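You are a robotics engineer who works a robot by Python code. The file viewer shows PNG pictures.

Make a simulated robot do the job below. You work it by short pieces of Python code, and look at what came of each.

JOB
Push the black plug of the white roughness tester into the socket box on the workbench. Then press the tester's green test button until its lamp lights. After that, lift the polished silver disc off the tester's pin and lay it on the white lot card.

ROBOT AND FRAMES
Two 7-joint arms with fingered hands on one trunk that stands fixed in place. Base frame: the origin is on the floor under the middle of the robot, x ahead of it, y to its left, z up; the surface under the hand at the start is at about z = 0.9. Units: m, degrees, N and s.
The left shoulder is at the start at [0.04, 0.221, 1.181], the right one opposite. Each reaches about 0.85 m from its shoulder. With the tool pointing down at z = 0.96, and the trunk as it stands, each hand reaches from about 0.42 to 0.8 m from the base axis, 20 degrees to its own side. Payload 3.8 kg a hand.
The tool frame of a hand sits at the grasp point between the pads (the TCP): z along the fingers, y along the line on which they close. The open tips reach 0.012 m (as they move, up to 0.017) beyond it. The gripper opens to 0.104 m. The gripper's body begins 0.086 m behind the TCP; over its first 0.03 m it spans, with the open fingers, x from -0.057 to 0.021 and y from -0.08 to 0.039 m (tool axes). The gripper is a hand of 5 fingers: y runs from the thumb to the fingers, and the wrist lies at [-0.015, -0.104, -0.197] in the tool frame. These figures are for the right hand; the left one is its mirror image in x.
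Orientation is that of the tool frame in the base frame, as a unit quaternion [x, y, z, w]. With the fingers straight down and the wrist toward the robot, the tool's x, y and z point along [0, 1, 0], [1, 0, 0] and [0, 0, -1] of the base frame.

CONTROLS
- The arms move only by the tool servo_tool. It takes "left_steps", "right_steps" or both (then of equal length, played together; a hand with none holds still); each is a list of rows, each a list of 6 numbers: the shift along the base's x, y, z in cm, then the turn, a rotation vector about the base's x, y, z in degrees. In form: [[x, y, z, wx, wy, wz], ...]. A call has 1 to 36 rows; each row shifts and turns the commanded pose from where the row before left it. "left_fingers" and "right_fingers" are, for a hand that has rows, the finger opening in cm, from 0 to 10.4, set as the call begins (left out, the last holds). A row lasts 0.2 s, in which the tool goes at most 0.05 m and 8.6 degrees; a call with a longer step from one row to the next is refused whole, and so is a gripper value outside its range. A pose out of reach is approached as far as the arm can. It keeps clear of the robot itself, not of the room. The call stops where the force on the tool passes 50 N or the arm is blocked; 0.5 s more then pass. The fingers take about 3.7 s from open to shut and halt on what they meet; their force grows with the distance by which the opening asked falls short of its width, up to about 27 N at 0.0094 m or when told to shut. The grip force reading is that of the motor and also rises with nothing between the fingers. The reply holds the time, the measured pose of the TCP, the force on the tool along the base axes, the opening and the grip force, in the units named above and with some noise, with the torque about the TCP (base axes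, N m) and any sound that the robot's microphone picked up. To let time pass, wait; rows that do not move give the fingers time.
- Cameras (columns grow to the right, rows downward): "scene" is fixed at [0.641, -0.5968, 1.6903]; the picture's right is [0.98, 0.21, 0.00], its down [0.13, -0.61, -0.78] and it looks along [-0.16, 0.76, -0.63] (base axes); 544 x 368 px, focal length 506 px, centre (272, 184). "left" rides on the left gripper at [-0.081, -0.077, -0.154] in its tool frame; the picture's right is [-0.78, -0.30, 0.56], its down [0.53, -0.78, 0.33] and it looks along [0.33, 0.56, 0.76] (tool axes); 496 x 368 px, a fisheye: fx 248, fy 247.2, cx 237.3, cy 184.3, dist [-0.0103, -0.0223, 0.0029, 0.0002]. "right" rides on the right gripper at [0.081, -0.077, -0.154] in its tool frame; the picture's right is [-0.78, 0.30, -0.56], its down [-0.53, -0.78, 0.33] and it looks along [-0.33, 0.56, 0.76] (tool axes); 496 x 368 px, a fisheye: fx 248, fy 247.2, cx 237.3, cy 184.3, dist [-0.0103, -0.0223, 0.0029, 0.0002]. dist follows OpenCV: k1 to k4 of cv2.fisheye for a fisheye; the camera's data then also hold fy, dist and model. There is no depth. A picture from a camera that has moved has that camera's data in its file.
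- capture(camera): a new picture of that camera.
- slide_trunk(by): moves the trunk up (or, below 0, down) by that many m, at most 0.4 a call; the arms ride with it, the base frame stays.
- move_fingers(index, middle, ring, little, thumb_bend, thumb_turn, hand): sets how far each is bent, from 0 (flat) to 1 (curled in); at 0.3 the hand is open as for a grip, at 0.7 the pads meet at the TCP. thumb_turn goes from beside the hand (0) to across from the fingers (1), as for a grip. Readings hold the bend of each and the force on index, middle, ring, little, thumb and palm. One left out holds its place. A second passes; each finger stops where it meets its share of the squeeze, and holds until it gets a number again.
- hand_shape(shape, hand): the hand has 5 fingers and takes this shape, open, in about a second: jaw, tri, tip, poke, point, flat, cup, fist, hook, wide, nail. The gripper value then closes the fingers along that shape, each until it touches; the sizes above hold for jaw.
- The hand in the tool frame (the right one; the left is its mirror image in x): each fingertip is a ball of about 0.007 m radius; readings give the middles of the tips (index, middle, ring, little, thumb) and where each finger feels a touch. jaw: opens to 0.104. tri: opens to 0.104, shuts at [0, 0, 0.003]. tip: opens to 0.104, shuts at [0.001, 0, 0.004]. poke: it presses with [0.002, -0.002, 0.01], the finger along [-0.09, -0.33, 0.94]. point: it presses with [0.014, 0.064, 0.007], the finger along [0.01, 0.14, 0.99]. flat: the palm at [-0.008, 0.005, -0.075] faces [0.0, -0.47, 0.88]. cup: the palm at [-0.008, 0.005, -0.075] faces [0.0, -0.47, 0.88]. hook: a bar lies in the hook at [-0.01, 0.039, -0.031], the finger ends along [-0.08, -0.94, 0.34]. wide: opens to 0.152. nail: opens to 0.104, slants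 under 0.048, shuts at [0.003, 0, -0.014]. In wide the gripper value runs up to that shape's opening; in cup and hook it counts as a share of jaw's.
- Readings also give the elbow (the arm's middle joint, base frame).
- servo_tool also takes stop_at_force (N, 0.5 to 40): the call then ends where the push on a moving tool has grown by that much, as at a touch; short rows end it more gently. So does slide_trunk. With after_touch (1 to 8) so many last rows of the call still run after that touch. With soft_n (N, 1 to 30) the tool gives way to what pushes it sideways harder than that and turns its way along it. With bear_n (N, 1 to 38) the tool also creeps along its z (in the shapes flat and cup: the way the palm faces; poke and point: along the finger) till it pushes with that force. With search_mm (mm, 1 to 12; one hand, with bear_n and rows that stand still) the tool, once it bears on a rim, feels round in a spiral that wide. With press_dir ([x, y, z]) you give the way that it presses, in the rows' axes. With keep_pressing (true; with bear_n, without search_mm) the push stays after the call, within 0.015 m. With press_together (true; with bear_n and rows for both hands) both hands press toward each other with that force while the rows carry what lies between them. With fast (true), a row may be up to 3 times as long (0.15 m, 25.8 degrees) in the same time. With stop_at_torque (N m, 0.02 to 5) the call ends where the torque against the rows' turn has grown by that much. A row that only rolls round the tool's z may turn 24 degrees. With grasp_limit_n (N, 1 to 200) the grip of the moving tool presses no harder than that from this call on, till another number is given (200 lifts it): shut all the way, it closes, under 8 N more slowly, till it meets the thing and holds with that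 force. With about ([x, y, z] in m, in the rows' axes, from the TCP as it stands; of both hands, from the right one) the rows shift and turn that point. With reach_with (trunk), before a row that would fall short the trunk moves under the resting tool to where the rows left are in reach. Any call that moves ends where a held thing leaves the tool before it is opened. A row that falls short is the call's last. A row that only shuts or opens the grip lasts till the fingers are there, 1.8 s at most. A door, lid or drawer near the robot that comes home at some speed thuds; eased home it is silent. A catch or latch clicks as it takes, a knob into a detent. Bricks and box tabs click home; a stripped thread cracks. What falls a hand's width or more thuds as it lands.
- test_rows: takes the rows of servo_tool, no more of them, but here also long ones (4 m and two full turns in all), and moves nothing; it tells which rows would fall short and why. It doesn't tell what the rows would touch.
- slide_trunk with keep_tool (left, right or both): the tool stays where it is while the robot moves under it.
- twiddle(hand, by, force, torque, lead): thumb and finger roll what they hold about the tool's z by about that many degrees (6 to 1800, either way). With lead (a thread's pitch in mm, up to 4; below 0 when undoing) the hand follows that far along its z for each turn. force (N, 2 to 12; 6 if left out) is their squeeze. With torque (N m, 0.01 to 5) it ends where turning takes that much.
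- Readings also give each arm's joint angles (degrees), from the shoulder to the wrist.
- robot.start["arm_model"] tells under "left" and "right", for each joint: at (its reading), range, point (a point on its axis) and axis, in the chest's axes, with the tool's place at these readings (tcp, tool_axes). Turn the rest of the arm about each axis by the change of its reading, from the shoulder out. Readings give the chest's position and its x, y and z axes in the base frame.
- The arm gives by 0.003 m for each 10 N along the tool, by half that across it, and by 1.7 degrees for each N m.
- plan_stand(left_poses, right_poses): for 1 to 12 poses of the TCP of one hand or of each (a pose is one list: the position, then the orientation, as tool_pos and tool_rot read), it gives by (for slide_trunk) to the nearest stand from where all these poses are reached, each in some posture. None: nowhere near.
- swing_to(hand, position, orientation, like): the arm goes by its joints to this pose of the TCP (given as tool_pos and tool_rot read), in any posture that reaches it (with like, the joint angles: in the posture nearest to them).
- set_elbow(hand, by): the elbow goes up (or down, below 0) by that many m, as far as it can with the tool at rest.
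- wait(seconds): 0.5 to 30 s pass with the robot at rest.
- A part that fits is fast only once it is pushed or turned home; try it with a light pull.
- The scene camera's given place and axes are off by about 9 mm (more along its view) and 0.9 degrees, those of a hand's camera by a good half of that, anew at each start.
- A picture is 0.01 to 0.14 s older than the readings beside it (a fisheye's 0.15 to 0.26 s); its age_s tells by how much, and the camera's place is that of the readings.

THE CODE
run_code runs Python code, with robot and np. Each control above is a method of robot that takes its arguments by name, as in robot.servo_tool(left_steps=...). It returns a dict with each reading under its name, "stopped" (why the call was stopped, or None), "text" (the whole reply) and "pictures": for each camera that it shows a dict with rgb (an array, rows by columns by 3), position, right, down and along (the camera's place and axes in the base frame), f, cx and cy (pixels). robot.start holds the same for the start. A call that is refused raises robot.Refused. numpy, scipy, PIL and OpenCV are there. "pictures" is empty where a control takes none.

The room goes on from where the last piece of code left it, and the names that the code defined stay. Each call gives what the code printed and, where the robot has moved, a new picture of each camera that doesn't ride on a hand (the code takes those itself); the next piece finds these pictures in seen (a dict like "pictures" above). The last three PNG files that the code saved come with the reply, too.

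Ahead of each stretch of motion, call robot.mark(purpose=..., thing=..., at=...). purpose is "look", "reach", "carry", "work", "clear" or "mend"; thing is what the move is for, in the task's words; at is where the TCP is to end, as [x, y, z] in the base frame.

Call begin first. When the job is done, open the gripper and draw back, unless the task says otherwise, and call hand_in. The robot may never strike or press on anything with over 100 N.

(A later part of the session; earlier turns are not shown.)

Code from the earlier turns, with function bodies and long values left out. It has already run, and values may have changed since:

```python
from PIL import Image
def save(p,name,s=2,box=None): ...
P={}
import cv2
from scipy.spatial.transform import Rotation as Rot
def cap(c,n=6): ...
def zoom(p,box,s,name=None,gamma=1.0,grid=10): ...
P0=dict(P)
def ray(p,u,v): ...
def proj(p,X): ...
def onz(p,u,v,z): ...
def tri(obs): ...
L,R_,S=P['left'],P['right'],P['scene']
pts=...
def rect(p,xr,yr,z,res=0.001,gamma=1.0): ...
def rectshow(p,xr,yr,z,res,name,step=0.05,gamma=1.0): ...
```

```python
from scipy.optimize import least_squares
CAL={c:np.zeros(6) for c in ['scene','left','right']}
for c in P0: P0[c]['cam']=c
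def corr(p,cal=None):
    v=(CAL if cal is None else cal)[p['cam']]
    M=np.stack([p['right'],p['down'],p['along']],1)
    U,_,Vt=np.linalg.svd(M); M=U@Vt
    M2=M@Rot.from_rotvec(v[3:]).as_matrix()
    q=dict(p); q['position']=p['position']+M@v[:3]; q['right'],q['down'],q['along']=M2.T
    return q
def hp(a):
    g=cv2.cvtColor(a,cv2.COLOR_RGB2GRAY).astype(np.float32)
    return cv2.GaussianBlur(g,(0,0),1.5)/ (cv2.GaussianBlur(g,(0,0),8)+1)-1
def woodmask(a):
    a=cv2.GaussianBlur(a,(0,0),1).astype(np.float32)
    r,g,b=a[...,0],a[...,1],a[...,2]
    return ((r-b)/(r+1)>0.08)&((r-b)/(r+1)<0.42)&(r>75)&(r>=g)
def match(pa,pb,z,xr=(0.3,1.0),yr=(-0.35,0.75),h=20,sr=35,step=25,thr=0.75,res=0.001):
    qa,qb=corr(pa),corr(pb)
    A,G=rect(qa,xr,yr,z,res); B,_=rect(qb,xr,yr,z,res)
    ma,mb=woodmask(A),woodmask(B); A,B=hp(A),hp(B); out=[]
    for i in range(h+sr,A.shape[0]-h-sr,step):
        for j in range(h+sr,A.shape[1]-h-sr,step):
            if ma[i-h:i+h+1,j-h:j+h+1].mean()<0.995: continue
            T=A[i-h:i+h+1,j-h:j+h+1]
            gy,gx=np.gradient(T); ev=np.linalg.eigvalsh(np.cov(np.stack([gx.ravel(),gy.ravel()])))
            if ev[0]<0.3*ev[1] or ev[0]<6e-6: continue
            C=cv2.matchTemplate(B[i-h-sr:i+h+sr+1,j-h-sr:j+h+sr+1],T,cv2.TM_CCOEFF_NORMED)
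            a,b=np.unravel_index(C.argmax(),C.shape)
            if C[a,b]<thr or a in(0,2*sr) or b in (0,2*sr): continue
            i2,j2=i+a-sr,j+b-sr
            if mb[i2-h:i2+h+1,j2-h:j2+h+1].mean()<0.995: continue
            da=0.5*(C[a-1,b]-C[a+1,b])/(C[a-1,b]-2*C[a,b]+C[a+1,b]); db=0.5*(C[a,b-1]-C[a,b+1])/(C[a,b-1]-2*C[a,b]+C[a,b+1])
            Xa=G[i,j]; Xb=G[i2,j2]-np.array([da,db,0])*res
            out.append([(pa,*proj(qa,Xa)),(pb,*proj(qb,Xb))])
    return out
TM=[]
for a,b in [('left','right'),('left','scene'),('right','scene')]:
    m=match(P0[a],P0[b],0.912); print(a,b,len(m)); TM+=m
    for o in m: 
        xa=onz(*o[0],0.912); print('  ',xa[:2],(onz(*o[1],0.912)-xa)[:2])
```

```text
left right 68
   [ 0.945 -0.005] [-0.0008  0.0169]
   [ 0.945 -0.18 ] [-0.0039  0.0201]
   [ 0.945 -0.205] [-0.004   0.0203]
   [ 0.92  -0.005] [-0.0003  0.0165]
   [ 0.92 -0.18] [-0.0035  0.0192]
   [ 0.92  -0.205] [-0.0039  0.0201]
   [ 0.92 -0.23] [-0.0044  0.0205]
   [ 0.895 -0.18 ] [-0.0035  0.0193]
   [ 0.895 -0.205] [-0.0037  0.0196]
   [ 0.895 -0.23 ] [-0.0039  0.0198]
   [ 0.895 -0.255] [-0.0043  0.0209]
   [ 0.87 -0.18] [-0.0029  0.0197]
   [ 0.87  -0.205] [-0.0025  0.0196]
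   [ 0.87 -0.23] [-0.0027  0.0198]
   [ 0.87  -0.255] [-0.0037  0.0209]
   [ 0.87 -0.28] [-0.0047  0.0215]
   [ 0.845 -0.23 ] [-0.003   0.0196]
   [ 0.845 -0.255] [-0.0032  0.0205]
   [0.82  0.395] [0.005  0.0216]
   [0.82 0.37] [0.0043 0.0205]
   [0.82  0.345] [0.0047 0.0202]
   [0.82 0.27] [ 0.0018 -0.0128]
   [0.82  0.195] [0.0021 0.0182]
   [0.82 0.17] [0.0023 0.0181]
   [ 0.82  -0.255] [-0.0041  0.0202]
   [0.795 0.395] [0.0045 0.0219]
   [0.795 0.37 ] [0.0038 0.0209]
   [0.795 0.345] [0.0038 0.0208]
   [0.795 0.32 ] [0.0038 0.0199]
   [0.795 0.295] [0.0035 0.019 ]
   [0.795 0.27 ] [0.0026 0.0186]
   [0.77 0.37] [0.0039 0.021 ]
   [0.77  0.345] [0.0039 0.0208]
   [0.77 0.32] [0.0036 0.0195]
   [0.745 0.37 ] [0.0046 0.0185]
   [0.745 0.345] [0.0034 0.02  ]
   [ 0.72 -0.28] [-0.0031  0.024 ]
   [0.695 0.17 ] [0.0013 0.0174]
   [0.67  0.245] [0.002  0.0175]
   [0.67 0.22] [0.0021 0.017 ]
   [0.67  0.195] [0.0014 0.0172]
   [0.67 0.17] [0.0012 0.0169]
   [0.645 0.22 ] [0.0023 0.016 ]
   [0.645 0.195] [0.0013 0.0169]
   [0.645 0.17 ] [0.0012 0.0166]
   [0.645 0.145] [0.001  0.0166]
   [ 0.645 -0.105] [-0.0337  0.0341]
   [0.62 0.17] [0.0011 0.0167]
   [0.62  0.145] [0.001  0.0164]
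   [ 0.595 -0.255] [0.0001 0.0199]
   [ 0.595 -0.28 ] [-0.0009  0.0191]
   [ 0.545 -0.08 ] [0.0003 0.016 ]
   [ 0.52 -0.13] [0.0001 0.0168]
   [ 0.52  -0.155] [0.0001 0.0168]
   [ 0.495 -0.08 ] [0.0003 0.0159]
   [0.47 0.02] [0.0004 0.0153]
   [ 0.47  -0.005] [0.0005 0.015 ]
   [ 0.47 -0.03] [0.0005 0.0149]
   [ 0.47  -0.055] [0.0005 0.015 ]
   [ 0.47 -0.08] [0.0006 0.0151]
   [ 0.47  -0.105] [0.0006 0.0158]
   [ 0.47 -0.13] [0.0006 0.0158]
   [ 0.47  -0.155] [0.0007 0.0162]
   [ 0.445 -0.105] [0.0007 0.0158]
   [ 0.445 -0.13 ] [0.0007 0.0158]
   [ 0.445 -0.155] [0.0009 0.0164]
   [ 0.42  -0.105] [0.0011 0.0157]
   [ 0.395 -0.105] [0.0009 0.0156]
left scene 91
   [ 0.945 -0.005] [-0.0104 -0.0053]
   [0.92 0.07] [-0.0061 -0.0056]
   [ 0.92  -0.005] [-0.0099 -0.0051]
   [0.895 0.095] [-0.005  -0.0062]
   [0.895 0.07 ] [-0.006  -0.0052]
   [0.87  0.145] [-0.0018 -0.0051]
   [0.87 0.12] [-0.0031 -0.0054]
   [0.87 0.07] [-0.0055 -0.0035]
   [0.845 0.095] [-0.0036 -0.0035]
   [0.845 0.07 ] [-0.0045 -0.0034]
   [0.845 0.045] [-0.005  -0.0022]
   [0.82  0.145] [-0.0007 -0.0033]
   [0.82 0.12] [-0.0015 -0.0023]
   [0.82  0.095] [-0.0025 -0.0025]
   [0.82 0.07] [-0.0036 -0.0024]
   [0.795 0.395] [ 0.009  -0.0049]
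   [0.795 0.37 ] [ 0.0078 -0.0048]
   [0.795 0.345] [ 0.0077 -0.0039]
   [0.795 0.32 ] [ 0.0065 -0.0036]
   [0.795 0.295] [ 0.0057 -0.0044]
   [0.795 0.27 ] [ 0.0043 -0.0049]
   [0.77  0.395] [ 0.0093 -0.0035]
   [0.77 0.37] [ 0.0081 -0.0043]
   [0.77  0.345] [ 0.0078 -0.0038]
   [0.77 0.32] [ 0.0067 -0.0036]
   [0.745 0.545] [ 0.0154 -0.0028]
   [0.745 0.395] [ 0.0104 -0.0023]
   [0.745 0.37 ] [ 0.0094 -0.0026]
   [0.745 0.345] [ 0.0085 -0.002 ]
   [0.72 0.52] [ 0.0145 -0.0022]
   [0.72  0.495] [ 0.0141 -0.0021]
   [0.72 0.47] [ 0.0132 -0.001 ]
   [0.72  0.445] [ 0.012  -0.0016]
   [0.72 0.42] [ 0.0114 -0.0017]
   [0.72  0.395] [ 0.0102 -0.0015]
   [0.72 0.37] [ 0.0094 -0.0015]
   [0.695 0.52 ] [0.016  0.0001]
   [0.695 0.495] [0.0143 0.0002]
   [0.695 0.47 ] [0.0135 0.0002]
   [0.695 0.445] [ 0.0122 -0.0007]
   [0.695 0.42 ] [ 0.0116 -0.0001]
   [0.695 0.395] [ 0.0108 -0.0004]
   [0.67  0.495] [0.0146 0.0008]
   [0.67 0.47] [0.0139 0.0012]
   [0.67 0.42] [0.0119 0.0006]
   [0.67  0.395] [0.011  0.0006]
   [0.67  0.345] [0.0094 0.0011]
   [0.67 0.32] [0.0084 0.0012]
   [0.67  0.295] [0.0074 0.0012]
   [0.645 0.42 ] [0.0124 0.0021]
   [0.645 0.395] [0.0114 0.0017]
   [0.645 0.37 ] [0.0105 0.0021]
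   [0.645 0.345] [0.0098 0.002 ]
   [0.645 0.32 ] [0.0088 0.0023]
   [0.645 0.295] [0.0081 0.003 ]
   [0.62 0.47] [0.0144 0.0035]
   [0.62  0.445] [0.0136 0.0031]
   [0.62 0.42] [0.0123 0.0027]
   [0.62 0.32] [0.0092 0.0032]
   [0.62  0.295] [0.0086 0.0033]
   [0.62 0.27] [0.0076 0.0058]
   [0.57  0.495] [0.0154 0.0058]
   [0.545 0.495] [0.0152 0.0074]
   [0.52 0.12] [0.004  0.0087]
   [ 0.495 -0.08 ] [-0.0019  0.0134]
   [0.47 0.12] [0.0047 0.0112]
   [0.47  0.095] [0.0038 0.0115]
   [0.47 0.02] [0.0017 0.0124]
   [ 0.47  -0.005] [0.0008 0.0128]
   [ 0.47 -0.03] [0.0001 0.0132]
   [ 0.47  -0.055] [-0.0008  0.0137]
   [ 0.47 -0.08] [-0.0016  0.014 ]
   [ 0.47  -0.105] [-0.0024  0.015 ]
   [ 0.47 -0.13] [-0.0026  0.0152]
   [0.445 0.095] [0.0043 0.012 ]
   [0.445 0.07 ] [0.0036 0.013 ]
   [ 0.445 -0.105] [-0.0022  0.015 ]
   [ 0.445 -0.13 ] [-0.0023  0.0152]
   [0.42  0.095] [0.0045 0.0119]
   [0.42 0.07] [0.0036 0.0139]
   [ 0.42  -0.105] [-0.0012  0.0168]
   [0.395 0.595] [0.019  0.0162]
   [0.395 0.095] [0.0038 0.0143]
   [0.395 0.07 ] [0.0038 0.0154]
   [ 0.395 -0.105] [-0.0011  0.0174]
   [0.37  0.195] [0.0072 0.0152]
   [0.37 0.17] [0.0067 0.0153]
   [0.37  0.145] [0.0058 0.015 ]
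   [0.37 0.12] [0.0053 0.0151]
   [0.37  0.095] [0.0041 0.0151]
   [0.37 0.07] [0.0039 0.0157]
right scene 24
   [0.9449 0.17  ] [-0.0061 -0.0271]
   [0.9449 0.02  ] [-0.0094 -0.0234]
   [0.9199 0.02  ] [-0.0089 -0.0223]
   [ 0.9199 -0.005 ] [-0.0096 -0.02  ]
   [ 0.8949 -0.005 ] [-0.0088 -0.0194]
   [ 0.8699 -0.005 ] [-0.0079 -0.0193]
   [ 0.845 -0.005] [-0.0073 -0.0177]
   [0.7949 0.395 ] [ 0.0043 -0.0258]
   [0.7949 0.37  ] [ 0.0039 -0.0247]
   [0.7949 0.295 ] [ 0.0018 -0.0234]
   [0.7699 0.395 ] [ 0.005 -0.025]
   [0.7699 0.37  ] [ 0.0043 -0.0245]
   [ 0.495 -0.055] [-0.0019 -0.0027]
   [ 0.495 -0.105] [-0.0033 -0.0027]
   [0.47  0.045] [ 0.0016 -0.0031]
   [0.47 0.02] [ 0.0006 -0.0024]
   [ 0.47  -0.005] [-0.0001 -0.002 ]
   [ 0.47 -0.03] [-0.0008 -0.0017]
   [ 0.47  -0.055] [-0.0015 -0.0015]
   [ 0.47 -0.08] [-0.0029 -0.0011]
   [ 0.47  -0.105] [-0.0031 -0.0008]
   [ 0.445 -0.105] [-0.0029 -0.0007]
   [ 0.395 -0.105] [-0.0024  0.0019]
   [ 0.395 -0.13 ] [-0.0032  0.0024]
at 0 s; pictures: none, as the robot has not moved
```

```python
st=robot.start
def tips(r,h):
    return np.array(r[h+'_tool_pos'])+Rot.from_quat(r[h+'_tool_rot']).apply(np.array(r[h+'_fingertips']))
def overlay(p,box,s,X,name,rad=None,gamma=0.7,grid=10,lines=None):
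    a=zoom(p,box,s,None,gamma,grid)
    for x in X:
        uv=proj(p,x); c=tuple(int(round(t)) for t in (uv-np.array(box[:2])+0.5)*s)
        rr=3 if rad is None else int(rad/np.linalg.norm(x-p['position'])*p['f']*s)
        cv2.circle(a,c,rr,(255,0,0),1); cv2.circle(a,c,1,(255,0,0),-1)
    for l in (lines or []):
        l=np.asarray(l); LL=np.concatenate([np.linspace(l[i],l[i+1],8) for i in range(len(l)-1)])
        uv=(proj(p,LL)-np.array(box[:2])+0.5)*s
        cv2.polylines(a,[np.round(uv).astype(np.int32)],False,(0,255,255),1,cv2.LINE_AA)
    if name: Image.fromarray(a).save(name)
    return a
overlay(P0['scene'],(230,205,360,290),8,tips(st,'right'),'a.png',0.007)
overlay(P0['scene'],(215,10,315,75),8,tips(st,'left'),'b.png',0.007)
overlay(P0['left'],(150,140,300,330),5,tips(st,'left'),'c.png',0.007)
```

```text
at 0 s; pictures: a.png, b.png, c.png
```

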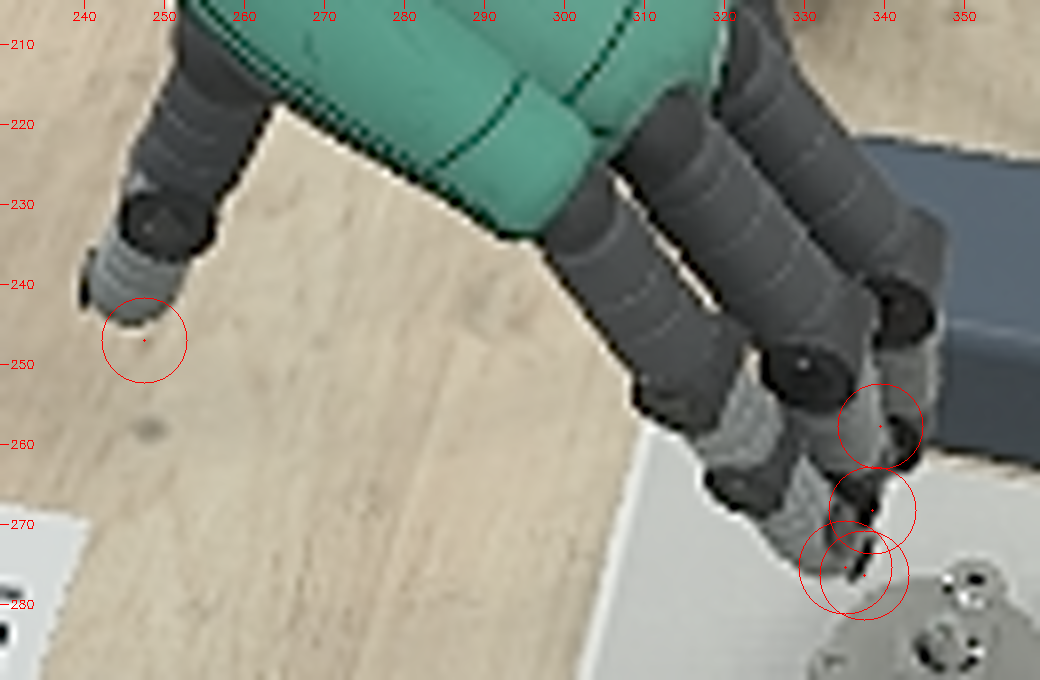

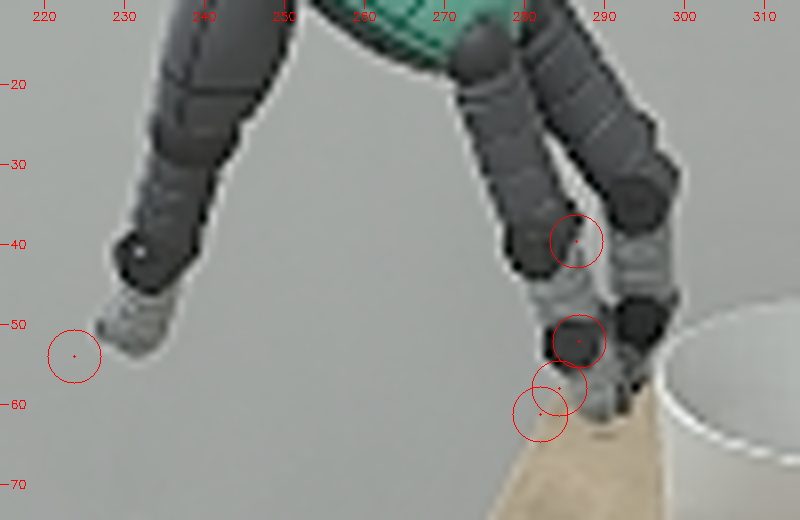

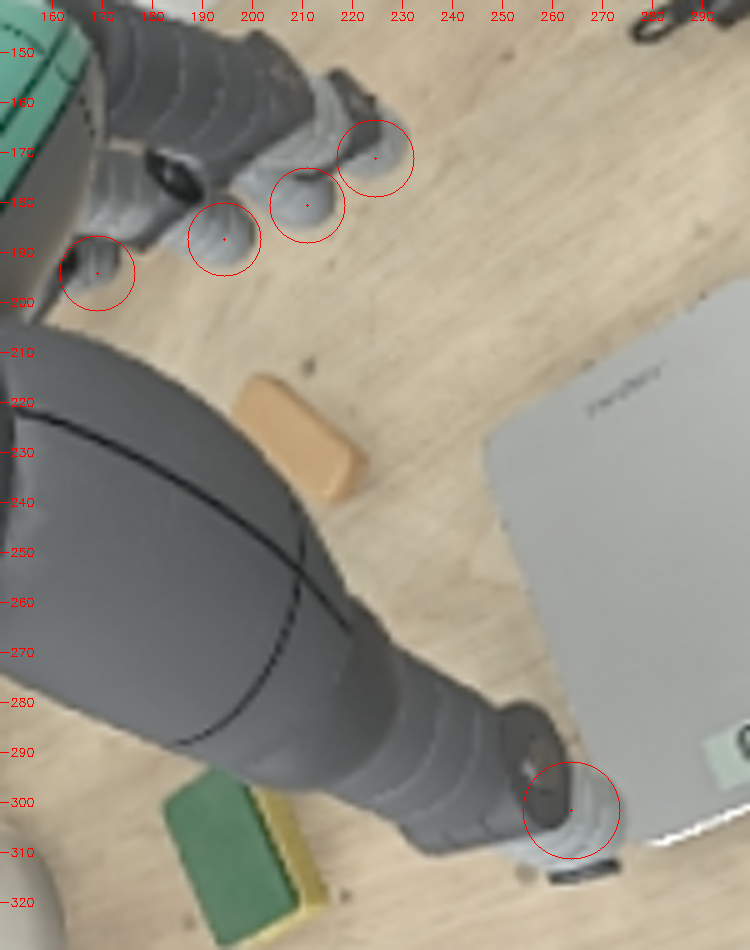

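```python
overlay(P0['right'],(180,135,330,325),5,tips(st,'right'),'a.png',0.007)
zoom(P0['scene'],(290,250,410,350),8,'b.png',0.9)
zoom(P0['left'],(325,25,435,160),8,'c.png',0.9)
```

```text
at 0 s; pictures: a.png, b.png, c.png
```

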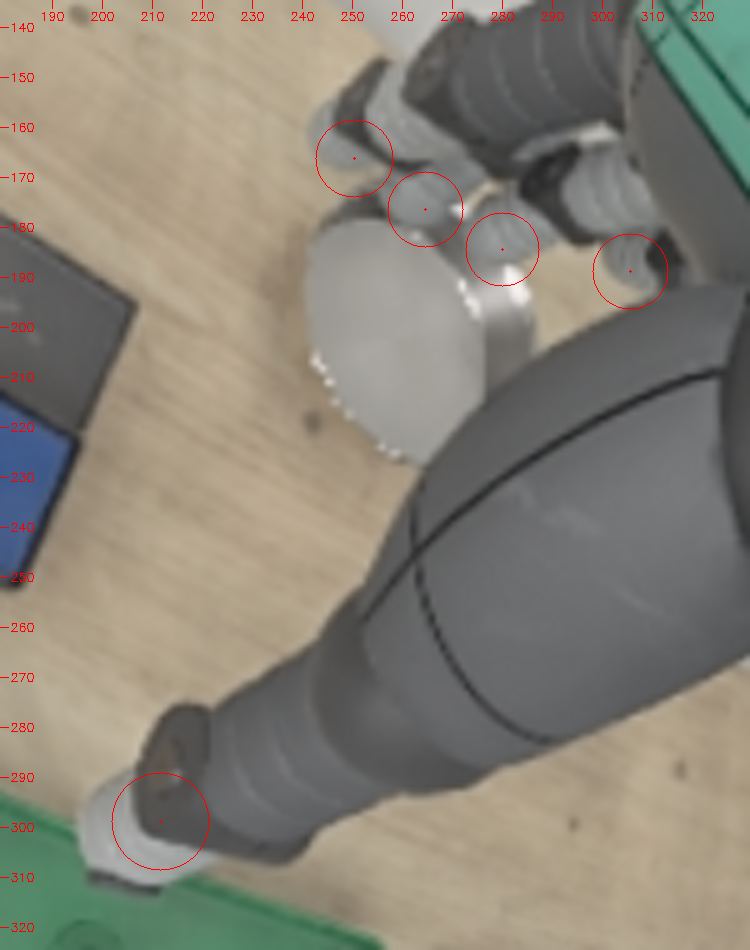

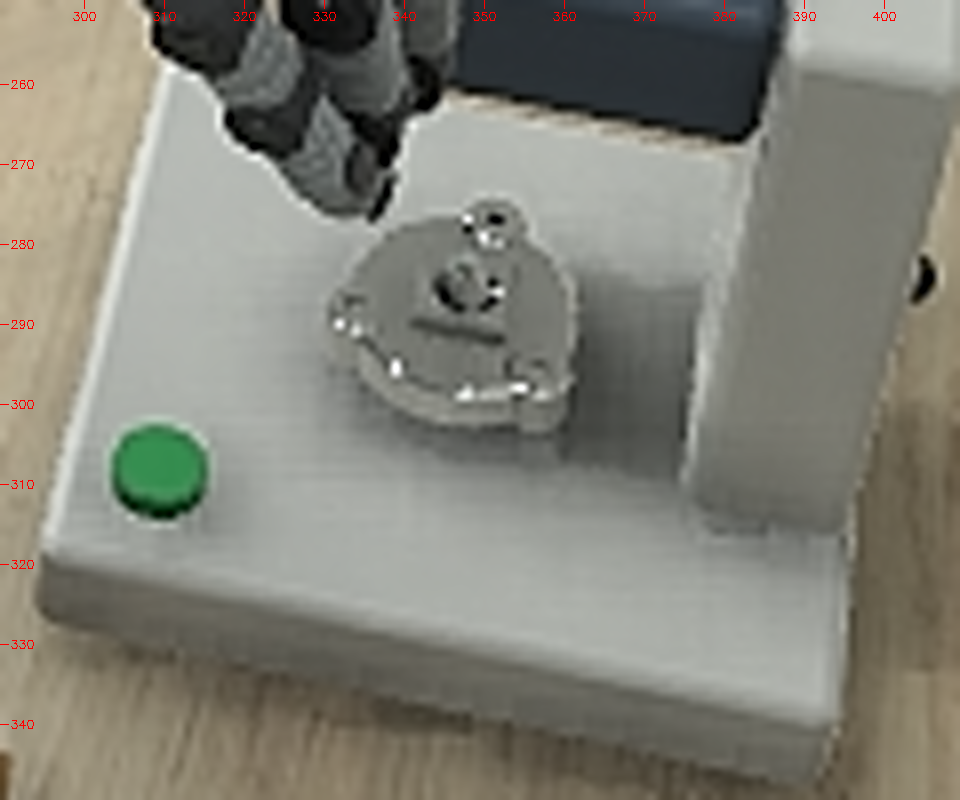

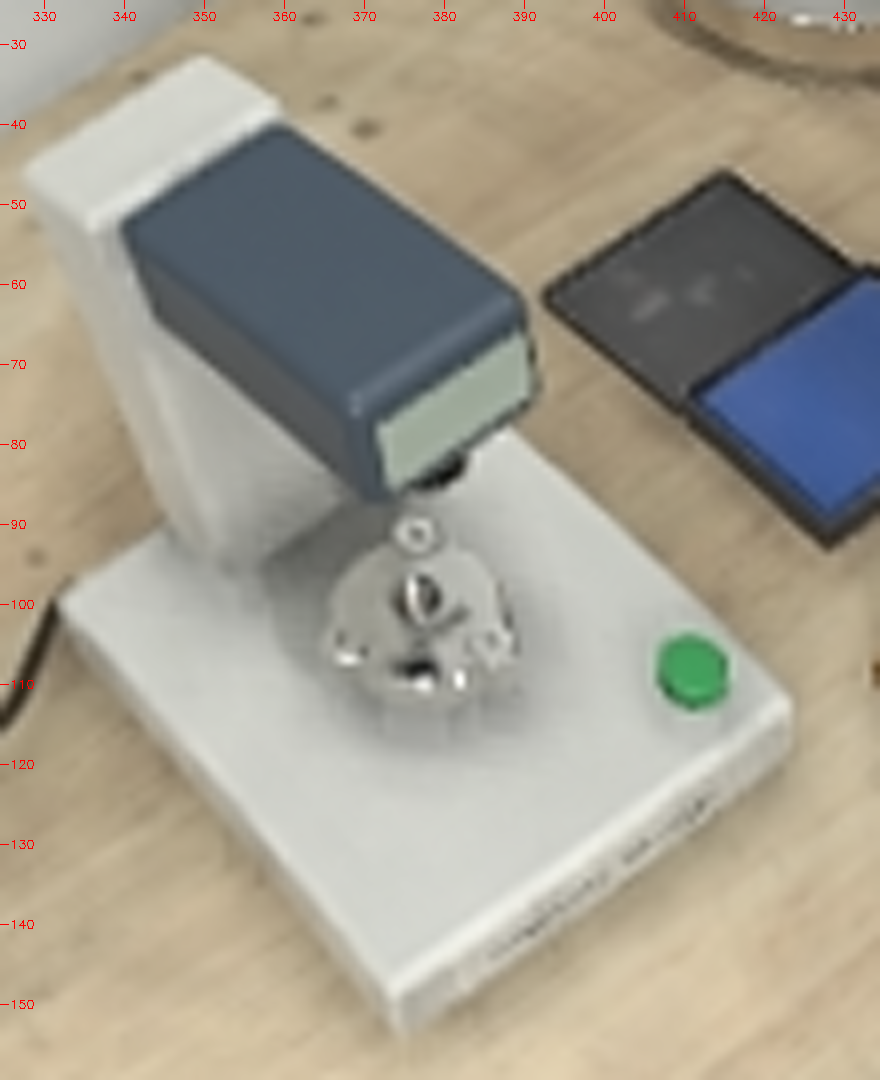

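```python
from scipy.sparse import lil_matrix
tl,tr=tips(st,'left'),tips(st,'right')
L,R_,S=P0['left'],P0['right'],P0['scene']
KN=[(L,224,169,tl[0],1.5),(L,210,179.3,tl[1],1.5),(L,194.2,186,tl[2],1.5),(L,265,303,tl[4],2),
(R_,247.7,162.5,tr[0],1.5),(R_,262.5,173,tr[1],1.5),(R_,279,181,tr[2],1.5),(R_,205,300,tr[4],2),
(S,245.7,240.2,tr[4],1),(S,231.3,50.3,tl[4],1),(S,289.3,58.5,tl[0],1)]
FP=[pts[k] for k in ['holeL','holeR','plTL','plTR','plBR','plBL','boxTR']]
FP.append([(L,410.7,107.8),(R_,88.5,206.8),(S,309.6,307.7)])
ZT=0.905; ZPRIOR=(0.905,0.02)
def tri_c(obs): return tri([(corr(p),u,v) for p,u,v in obs])
def BA(TM,verbose=True):
    global ZT
    names=['scene','left','right']
    pics={}
    for o in TM+FP:
        for p,u,v in o: pics[id(p)]=p
    for k in KN: pics[id(k[0])]=k[0]
    hp_=[i for i,p in pics.items() if p['cam']!='scene']
    # group table matches by pair
    G={}
    for o in TM:
        G.setdefault((id(o[0][0]),id(o[1][0])),[]).append(o)
    GG=[]
    for (a,b),os in G.items():
        pa=pics[a]; M=np.stack([pa['right'],pa['down'],pa['along']],1)
        d=np.array([ray(*o[0])[1] for o in os])@M
        GG.append((a,b,d,np.array([o[1][1:] for o in os]),0.4*max(1,np.sqrt(len(os)/30))))
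    def f(x,parts=False):
        cal={n:x[6*i:6*i+6] for i,n in enumerate(names)}; z=x[18]
        Q={}
        for i,p in pics.items():
            if i in hp_:
                k=hp_.index(i); c2=dict(cal); c2[p['cam']]=cal[p['cam']]+x[19+6*k:25+6*k]; Q[i]=corr(p,c2)
            else: Q[i]=corr(p,cal)
        r=[];rt=[]
        for a,b,d,uv,s in GG:
            q=Q[a]; D=d@np.stack([q['right'],q['down'],q['along']])
            X=q['position']+D*((z-q['position'][2])/D[:,2])[:,None]
            e=proj(Q[b],X)-uv; rt.append(e); r.append(e.ravel()/s)
        for o in FP:
            X,_=tri([(Q[id(p)],u,v) for p,u,v in o])
            for p,u,v in o: r.append((proj(Q[id(p)],X)-[u,v])/0.5)
        rk=[(proj(Q[id(p)],X)-[u,v]) for p,u,v,X,s in KN]
        r+=[e/k[4] for e,k in zip(rk,KN)]
        r.append(cal['scene']/np.array([.006,.006,.012,.012,.012,.012]))
        for n in names[1:]: r.append(cal[n]/np.array([.0035,.0035,.006,.007,.007,.007]))
        r.append([(z-ZPRIOR[0])/ZPRIOR[1]])
        r.append((x[19:].reshape(-1,6)/np.array([.0003]*3+[.001]*3)).ravel())
        if parts: return rt,rk,Q
        return np.concatenate(r)
    x0=np.concatenate([CAL[n] for n in names]+[[ZT],np.zeros(6*len(hp_))])
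    s=least_squares(f,x0,loss='soft_l1',f_scale=2,x_scale=0.003)
    for i,n in enumerate(names): CAL[n]=s.x[6*i:6*i+6]
    ZT=s.x[18]
    sd=np.sqrt(np.diag(np.linalg.inv(s.jac.T@s.jac)))
    rt,rk,Q=f(s.x,True)
    if verbose:
        for i,n in enumerate(names): print(n,CAL[n],'sd',sd[6*i:6*i+6])
        print('ZT',ZT,sd[18]); print('med',[round(float(np.median(np.linalg.norm(e,axis=1))),2) for e in rt]); print(np.round(rk,1).tolist())
    keep=[]
    for ((a,b),os),e in zip(G.items(),rt):
        keep+=[o for o,ee in zip(os,e) if np.linalg.norm(ee)<1.2]
    return keep
TM=BA(TM,False); TM=BA(TM)
for k,o in pts.items(): print(k,*tri_c(o))
print(tri_c(FP[-1]))
```

```text
scene [ 0.01    0.0007 -0.0148 -0.0068 -0.0154 -0.0315] sd [0.0021 0.0014 0.0024 0.0012 0.0021 0.0018]
left [ 0.0014 -0.0004  0.0063 -0.0081 -0.0078  0.0037] sd [0.0008 0.0008 0.0011 0.0021 0.0019 0.002 ]
right [ 0.0016  0.0022  0.0097 -0.0041  0.0049 -0.0063] sd [0.0008 0.0008 0.001  0.0026 0.0021 0.0019]
ZT 0.901351122169506 0.00172231292904915
med [0.14, 0.13, 0.16]
[[0.5, 0.3], [0.6, -0.4], [-0.7, -0.1], [-0.3, 1.1], [0.2, -0.9], [0.3, -0.6], [-0.2, -0.1], [0.6, 0.8], [0.8, 0.4], [0.0, 0.4], [-0.9, 0.9]]
holeL [0.8301 0.2654 0.9675] [[-0.1, -0.1], [-0.1, -0.0], [-0.1, 0.2]]
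holeR [0.8303 0.2462 0.9671] [[-0.1, -0.1], [-0.1, 0.1], [-0.0, 0.1]]
knot1 [0.7903 0.3605 0.9021] [[0.1, 0.1], [0.1, -0.1], [0.0, -0.1]]
knot2 [0.8141 0.2812 0.9022] [[0.1, 0.0], [-0.0, 0.1], [0.2, -0.1]]
plTL [0.8321 0.2963 1.0081] [[0.6, 0.3], [0.2, -0.4], [0.3, -0.3]]
plTR [0.832  0.2145 1.0083] [[0.2, 0.1], [0.1, 0.3], [0.4, -0.6]]
plBR [0.8322 0.2165 0.9264] [[-0.1, -0.1], [-0.0, 0.2], [0.0, -0.1]]
plBL [0.8319 0.2968 0.9258] [[-0.1, -0.0], [0.0, 0.1], [0.0, -0.1]]
boxTR [0.8411 0.1931 1.0197] [[-0.2, 0.0], [0.2, 0.0], [-0.2, 0.0]]
boxTL [0.8419 0.3176 1.0191] [[-0.3, -0.1], [0.1, 0.1], [-0.3, 0.1]]
loop [0.7165 0.2833 0.9481] [[-0.1, -0.4], [-0.6, 0.6], [0.4, 0.1]]
plug [0.7184 0.229  0.9364] [[-0.3, -0.3], [-0.2, -0.6], [-0.7, 0.8]]
(array([ 0.5944, -0.0352,  0.9434]), [[0.3, 0.1], [-0.2, -0.3], [0.2, 0.1]])
at 0 s; pictures: none, as the robot has not moved
```

```python
for k,o in {'++':[(L,286.3,134),(R_,33.8,77.5),(S,396.5,219)],
'-+':[(L,291.5,142),(R_,23.9,86.3),(S,381.5,216.5)],
'--':[(L,302.5,134),(R_,32.5,93.5),(S,381,226)],
'+-':[(L,297,126.3),(R_,42.3,84.5)],
'--b':[(L,305,138),(R_,32.8,99)],
'cordT':[(L,331.5,99),(S,405,284)],
'pin':[(L,377,98.5),(S,348,284)],
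'earL':[(L,368,105.5),(S,351.3,277.3)],
'earF':[(L,385.7,104.7),(S,333,287.3)],
'earB':[(L,376.4,91.1),(S,356.5,296.3)],
'baseFR':[(L,423.5,112.5),(S,295,318.5)],
'colTBL':[(L,327.3,46),(S,411,231.5),(R_,109,66.5)],
'colTFL':[(L,335.5,53),(S,390.5,229),(R_,95,78)],
}.items(): print(k,*tri_c(o))
zoom(P0['right'],(20,60,150,235),6,'a.png',0.8)
L2=cap('left',20);R2=cap('right',20)
def stretch(p,box,s,name,lo,hi):
    q=dict(p); q['rgb']=np.clip((p['rgb']-lo)/(hi-lo),0,1)*255
    return zoom(q,box,s,name,1,5)
stretch(L2,(270,115,320,160),14,'b.png',90,210)
stretch(R2,(10,66,60,112),14,'c.png',60,180)
```

```text
++ [0.7351 0.2463 0.9414] [[-0.2, -0.2], [-0.2, 0.1], [-0.1, 0.2]]
-+ [0.7032 0.2453 0.9431] [[0.1, -0.1], [-0.3, 0.3], [0.3, -0.1]]
-- [0.7037 0.2122 0.9438] [[0.1, -0.1], [-0.3, -0.3], [-0.1, 0.4]]
+- [0.7353 0.213  0.9404] [[0.0, 0.0], [0.0, -0.0]]
--b [0.7043 0.2133 0.9231] [[0.1, 0.1], [0.0, -0.1]]
cordT [0.7661 0.0936 0.9122] [[0.4, 0.2], [0.5, -0.3]]
pin [0.6542 0.0204 0.9624] [[-0.3, -0.2], [-0.4, 0.2]]
earL [0.6585 0.0462 0.9533] [[-0.2, -0.1], [-0.3, 0.1]]
earF [0.6298 0.0126 0.956 ] [[0.5, 0.3], [0.6, -0.2]]
earB [0.6747 0.0037 0.9549] [[0.5, 0.3], [0.6, -0.3]]
baseFR [ 0.572  -0.057   0.9327] [[-0.0, -0.0], [-0.0, 0.0]]
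colTBL [0.7446 0.0539 1.0893] [[-0.3, -0.2], [-0.4, 0.4], [-0.1, -0.1]]
colTFL [0.7119 0.0545 1.0883] [[0.4, -0.0], [0.8, -0.3], [-0.5, 0.4]]
at 0 s; pictures: a.png, b.png, c.png
```

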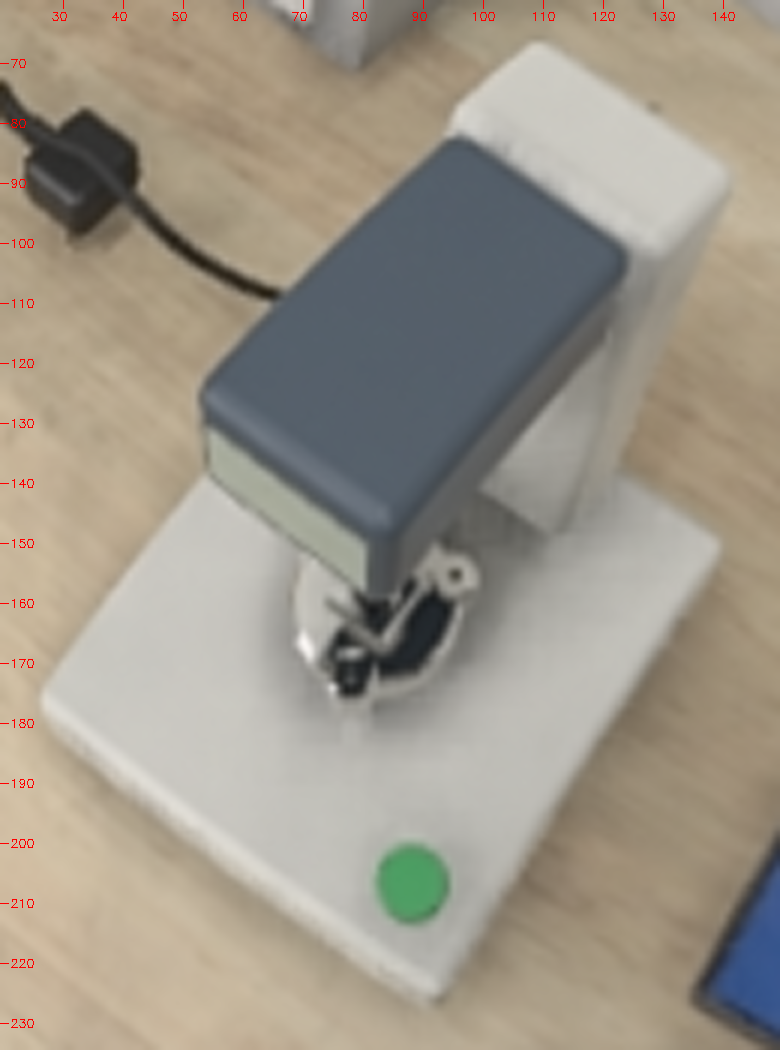

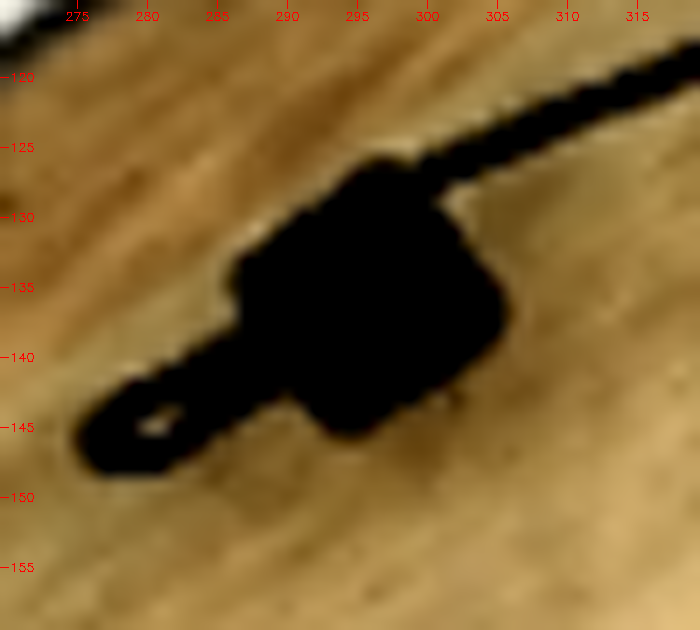

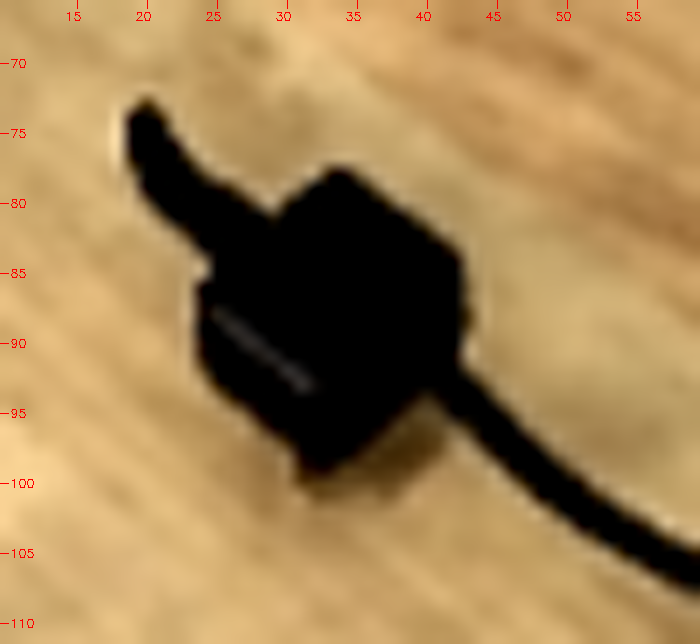

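```python
print(tri_c([(L,302,143),(R_,31.3,99.8)]))
def boxlines(c,h,R=np.eye(3)):
    c=np.array(c);h=np.array(h);ls=[]
    for sz in(-1,1):
        ls.append([c+R@(h*np.array([sx,sy,sz])) for sx,sy in[(-1,-1),(-1,1),(1,1),(1,-1),(-1,-1)]])
    for sx in(-1,1):
        for sy in(-1,1): ls.append([c+R@(h*np.array([sx,sy,sz])) for sz in(-1,1)])
    return ls
c=np.array([0.7195,0.229,0.932])
ls=boxlines(c,[.018,.018,.012])+[[c+[s*.0095,0,-.012],c+[s*.0095,0,-.031]] for s in(-1,1)]
L2['cam']='left';R2['cam']='right'
overlay(corr(L2),(268,115,318,155),16,[],'a.png',lines=ls,grid=5,gamma=1)
overlay(corr(R2),(12,66,62,110),16,[],'b.png',lines=ls,grid=5,gamma=1)
overlay(corr(S),(370,198,410,245),16,[],'c.png',lines=ls,grid=5,gamma=1)
```

```text
(array([0.7093, 0.2271, 0.9052]), [[0.2, 0.2], [0.1, -0.3]])
at 0 s; pictures: a.png, b.png, c.png
```

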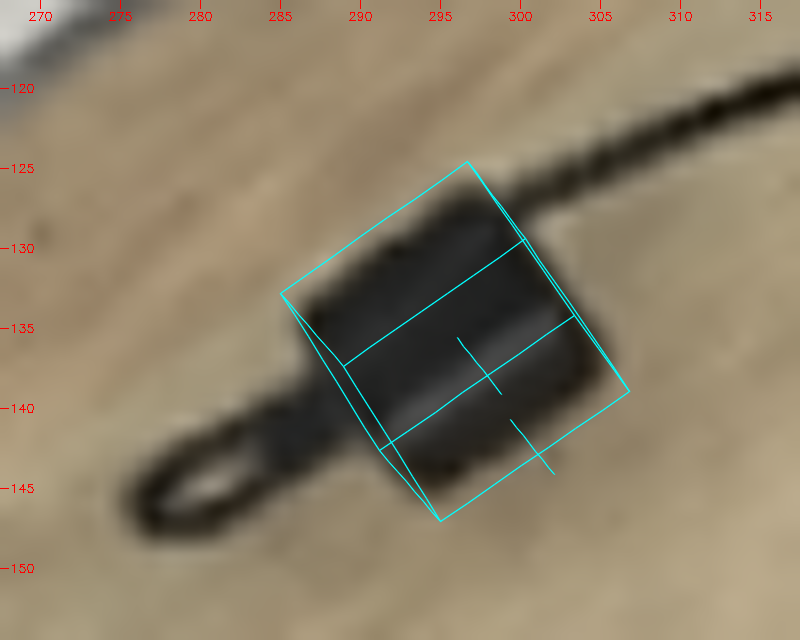

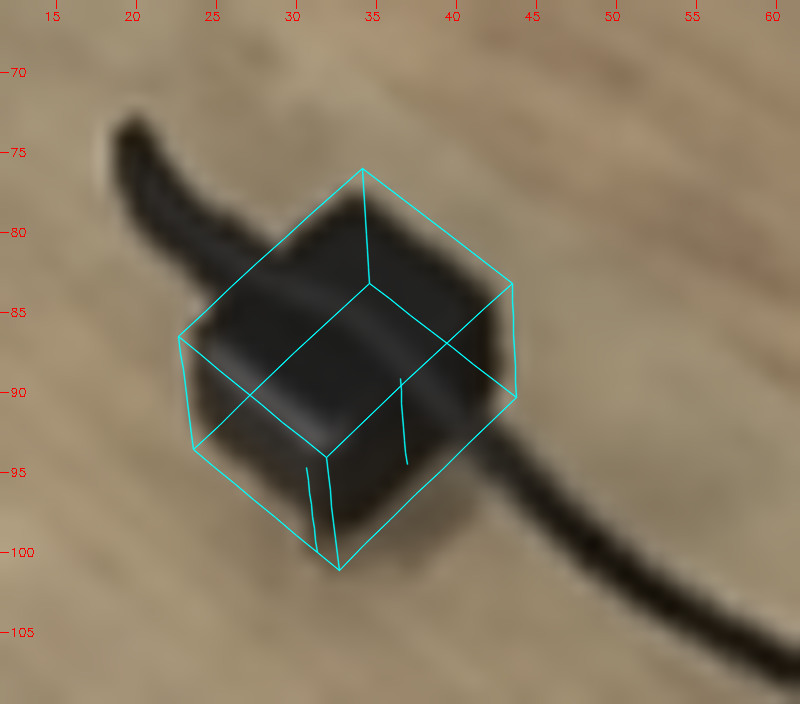

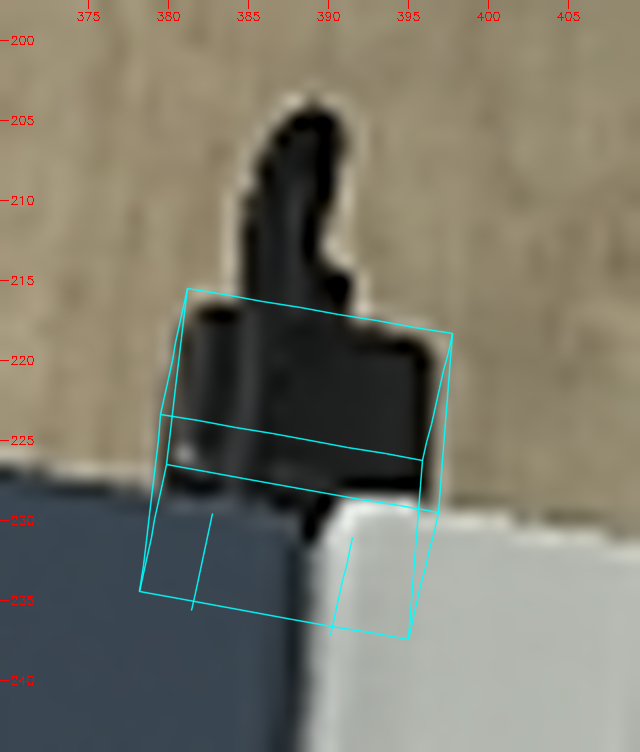

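```python
def Rgrasp(t):
    s,c=np.sin(np.radians(t)),np.cos(np.radians(t))
    return Rot.from_matrix(np.array([[0,c,s],[1,0,0],[0,s,-c]]).T)
def Rins(t):
    s,c=np.sin(np.radians(t)),np.cos(np.radians(t))
    return Rot.from_matrix(np.array([[-s,0,-c],[0,1,0],[c,0,-s]]).T)
def pose(p,R): return [float(v) for v in list(p)+list(R.as_quat())]
for t in [0,10,15,20,30]:
    for nm,ps in [('g',[pose([0.7195,0.229,0.935],Rgrasp(t))]),('i',[pose([0.822,0.256,0.967],Rins(t))]),('all',[pose([0.7195,0.229,0.935],Rgrasp(t)),pose([0.76,0.256,0.967],Rins(t)),pose([0.83,0.256,0.967],Rins(t))])]:
        r=robot.plan_stand(left_poses=ps); print(t,nm,r['text'])
overlay(corr(S),(160,60,360,290),4,[corr(R_)['position'],R_['position'],np.array(st['right_tool_pos'])+Rot.from_quat(st['right_tool_rot']).apply([-.015,-.104,-.197])],'a.png',0.02)
```

```text
0 g by: -0.2
0 i by: -0.2
0 all by: -0.2
10 g by: -0.2
10 i by: -0.2
10 all by: -0.2
15 g by: -0.2
15 i by: -0.2
15 all by: -0.2
20 g by: -0.2
20 i by: -0.2
20 all by: -0.2
30 g by: -0.2
30 i by: -0.2
30 all by: -0.2
at 0 s; pictures: scene, a.png
```

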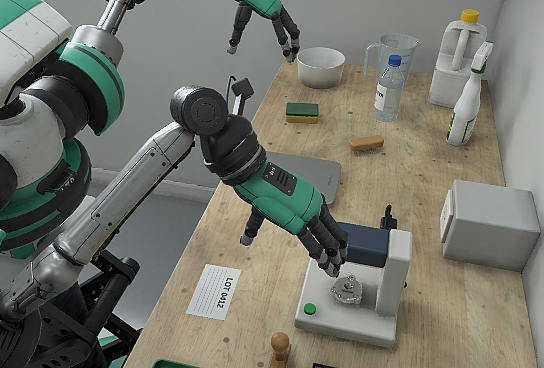

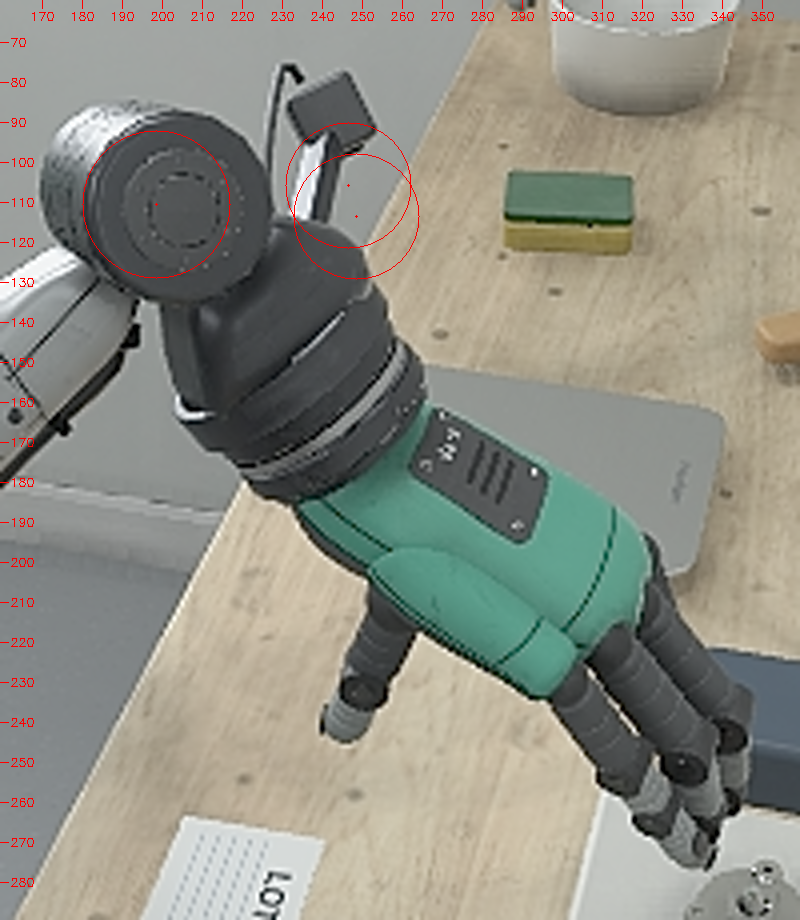

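```python
AM=st['arm_model']
def fk(h,q,r):
    m=AM[h]; dq=np.radians(np.array(q)-m['at']); Rm=np.eye(3); t=np.zeros(3); pts_=[]
    for i in range(7):
        p=np.array(m['point'][i]); a=np.array(m['axis'][i]); a=a/np.linalg.norm(a)
        pts_.append(Rm@p+t)
        Ri=Rot.from_rotvec(a*dq[i]).as_matrix()
        t=t+Rm@(p-Ri@p); Rm=Rm@Ri
    C=np.array(r['chest axes']).T; c=np.array(r['chest position'])
    return c+C@(Rm@np.array(m['tcp'])+t), Rot.from_matrix(C@Rm@np.array(m['tool_axes']).T), c+np.array(pts_)@C.T
p,Rq,J=fk('left',st['left_joint angles'],st); print(p,Rq.as_quat(),J)
def rows_to(p0,R0,p1,R1,n=None,vmax=0.04,wmax=7.5):
    d=np.array(p1)-np.array(p0); w=np.degrees((R1*R0.inv()).as_rotvec())
    if n is None: n=int(max(1,np.ceil(np.linalg.norm(d)/vmax),np.ceil(np.linalg.norm(w)/wmax)))
    return [[float(v) for v in list(d*100/n)+list(w/n)] for i in range(n)]
pl=np.array(st['left_tool_pos']); Rl=Rot.from_quat(st['left_tool_rot'])
for t in (15,):
    W=[(pl,Rl),([0.7195,0.229,1.0],Rgrasp(t)),([0.7195,0.229,0.935],Rgrasp(t)),([0.7195,0.235,1.0],Rgrasp(t)),([0.76,0.256,0.975],Rins(t)),([0.80,0.256,0.967],Rins(t)),([0.825,0.256,0.967],Rins(t))]
    rows=sum([rows_to(*W[i],*W[i+1],n=1) for i in range(len(W)-1)],[])
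    for k in (2,4,6):
        r=robot.test_rows(left_steps=rows[:k]); print(r['text'])
for x in (0.6,0.65,0.68,0.7,0.72,0.74,0.76,0.78,0.8,0.82,0.84,0.86,0.88,0.9,0.95):
    print(x,robot.plan_stand(left_poses=[pose([x,0.256,0.967],Rins(15))])['text'],robot.plan_stand(left_poses=[pose([x,0.229,0.935],Rgrasp(15))])['text'])
```

```text
[0.4163 0.2835 1.2748] [ 0.707   0.7072 -0.0003  0.0001] [[0.0405 0.1529 1.1818]
 [0.0405 0.222  1.1818]
 [0.0411 0.299  1.2235]
 [0.0653 0.4698 1.3371]
 [0.1496 0.4296 1.393 ]
 [0.312  0.2986 1.4721]
 [0.3451 0.2986 1.4282]]
left hand would fall short: row 1, 2 (row 1: joint 1, 2 at its end (1 is at the shoulder); short by 0.045 m and 2.0 degrees; another posture of the arm reaches the last pose; with reach_with the robot looks for a place from which the rows are in reach)
left fingertips at the last pose, as now bent (base frame): [[0.777, 0.224, 0.931], [0.778, 0.241, 0.934], [0.779, 0.257, 0.943], [0.776, 0.266, 0.965], [0.66, 0.23, 0.933]]
left hand would fall short: row 1, 2, 3, 4 (row 1: joint 1, 2 at its end (1 is at the shoulder); short by 0.045 m and 2.0 degrees; another posture of the arm reaches the last pose; with reach_with the robot looks for a place from which the rows are in reach)
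left fingertips at the last pose, as now bent (base frame): [[0.764, 0.314, 0.98], [0.761, 0.315, 0.964], [0.753, 0.316, 0.948], [0.73, 0.313, 0.939], [0.762, 0.197, 0.975]]
left hand would fall short: row 1, 2, 3, 4, 5, 6 (row 1: joint 1, 2 at its end (1 is at the shoulder); short by 0.045 m and 2.0 degrees; another posture of the arm reaches the last pose; with reach_with the robot looks for a place from which the rows are in reach)
left fingertips at the last pose, as now bent (base frame): [[0.829, 0.314, 0.972], [0.826, 0.315, 0.956], [0.818, 0.316, 0.94], [0.795, 0.313, 0.931], [0.827, 0.197, 0.967]]
0.6 by: 0.0 by: 0.0
0.65 by: 0.0 by: -0.1
0.68 by: 0.0 by: -0.2
0.7 by: 0.0 by: -0.2
0.72 by: -0.1 by: -0.2
0.74 by: -0.1 by: -0.2
0.76 by: -0.1 by: -0.2
0.78 by: -0.2 by: -0.2
0.8 by: -0.2 by: None
0.82 by: -0.2 by: None
0.84 by: -0.2 by: None
0.86 by: -0.2 by: None
0.88 by: -0.2 by: None
0.9 by: -0.2 by: None
0.95 by: None by: None
at 0 s; pictures: scene
```

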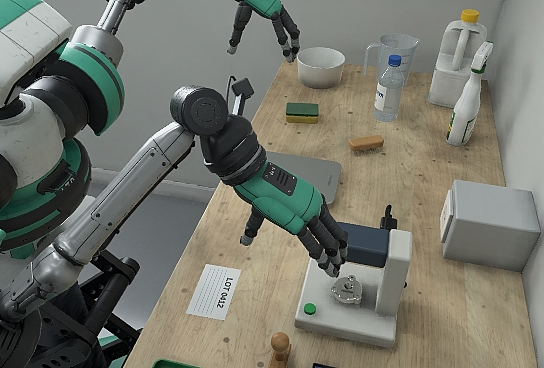

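```python
def show(r,h='left'):
    print('stopped',r['stopped'],'t',r.get('clock'))
    for k in ['tool_pos','tool_rot','ft_force','wrist_torque','grip_width','grip_force','bend','finger forces','fingertips','joint angles','elbow']:
        print(' ',k,r.get(h+'_'+k))
    print('  chest',r.get('chest position'))
    for k in r:
        if k not in st and k not in('pictures',): print('  *',k,r[k])
def capc(c,n=6):
    p=cap(c,n); p['cam']=c; return p
robot.mark(purpose='reach',thing='black plug',at=[0.7195,0.229,0.935])
r=robot.slide_trunk(by=-0.12); print(r['text'])
P1={c:capc(c) for c in ['left','right','scene']}
save(P1['left'],'a.png',2); save(P1['right'],'b.png',2)
```

```text
clock: 2.0
left_tool_pos: [0.4149, 0.2816, 1.1557]
left_tool_rot: [0.706, 0.708, 0.002, 0.003]
left_ft_force: [0.3, -0.9, -0.3]
left_wrist_torque: [-0.01, -0.02, 0.0]
left_grip_width: 0.1039
left_grip_force: 0.1
left_shape: jaw
left_bend: [0.3, 0.3, 0.3, 0.3, 0.3, 0.97]
left_finger forces: [0.1, 0.0, 0.0, 0.0, 0.0, 0.0]
left_fingertips: [[-0.0057, 0.0576, 0.0033], [0.0109, 0.0589, 0.004], [0.0278, 0.0605, -0.0005], [0.0444, 0.0562, -0.0187], [-0.0002, -0.0583, 0.0021]]
left_joint angles: [26.1, 116.7, 35.1, 114.3, 114.0, -85.4, 37.3]
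left_elbow: [0.084, 0.475, 1.1941]
right_tool_pos: [0.5715, -0.1602, 1.104]
right_tool_rot: [0.707, 0.707, 0.003, 0.002]
right_ft_force: [-0.1, -0.5, -0.3]
right_wrist_torque: [-0.03, -0.01, -0.01]
right_grip_width: 0.1039
right_grip_force: 0.2
right_shape: jaw
right_bend: [0.3, 0.3, 0.3, 0.3, 0.3, 0.97]
right_finger forces: [0.0, 0.1, 0.0, 0.1, 0.0, 0.1]
right_fingertips: [[0.0063, 0.0583, 0.0027], [-0.011, 0.059, 0.0031], [-0.0274, 0.0593, -0.0005], [-0.043, 0.0567, -0.0193], [-0.0003, -0.059, 0.0019]]
right_joint angles: [117.0, 41.3, -61.7, 95.5, -108.1, 102.1, -132.3]
right_elbow: [0.3131, -0.393, 1.1116]
trunk travel left (down, up): [-0.137, 0.32]
chest position: [0.0462, -0.0004, 1.0578]
chest axes: [[0.965, 0.0, -0.2622], [0.0, 1.0, 0.0], [0.2622, 0.0, 0.965]]
at 2 s; pictures: scene, a.png, b.png
```

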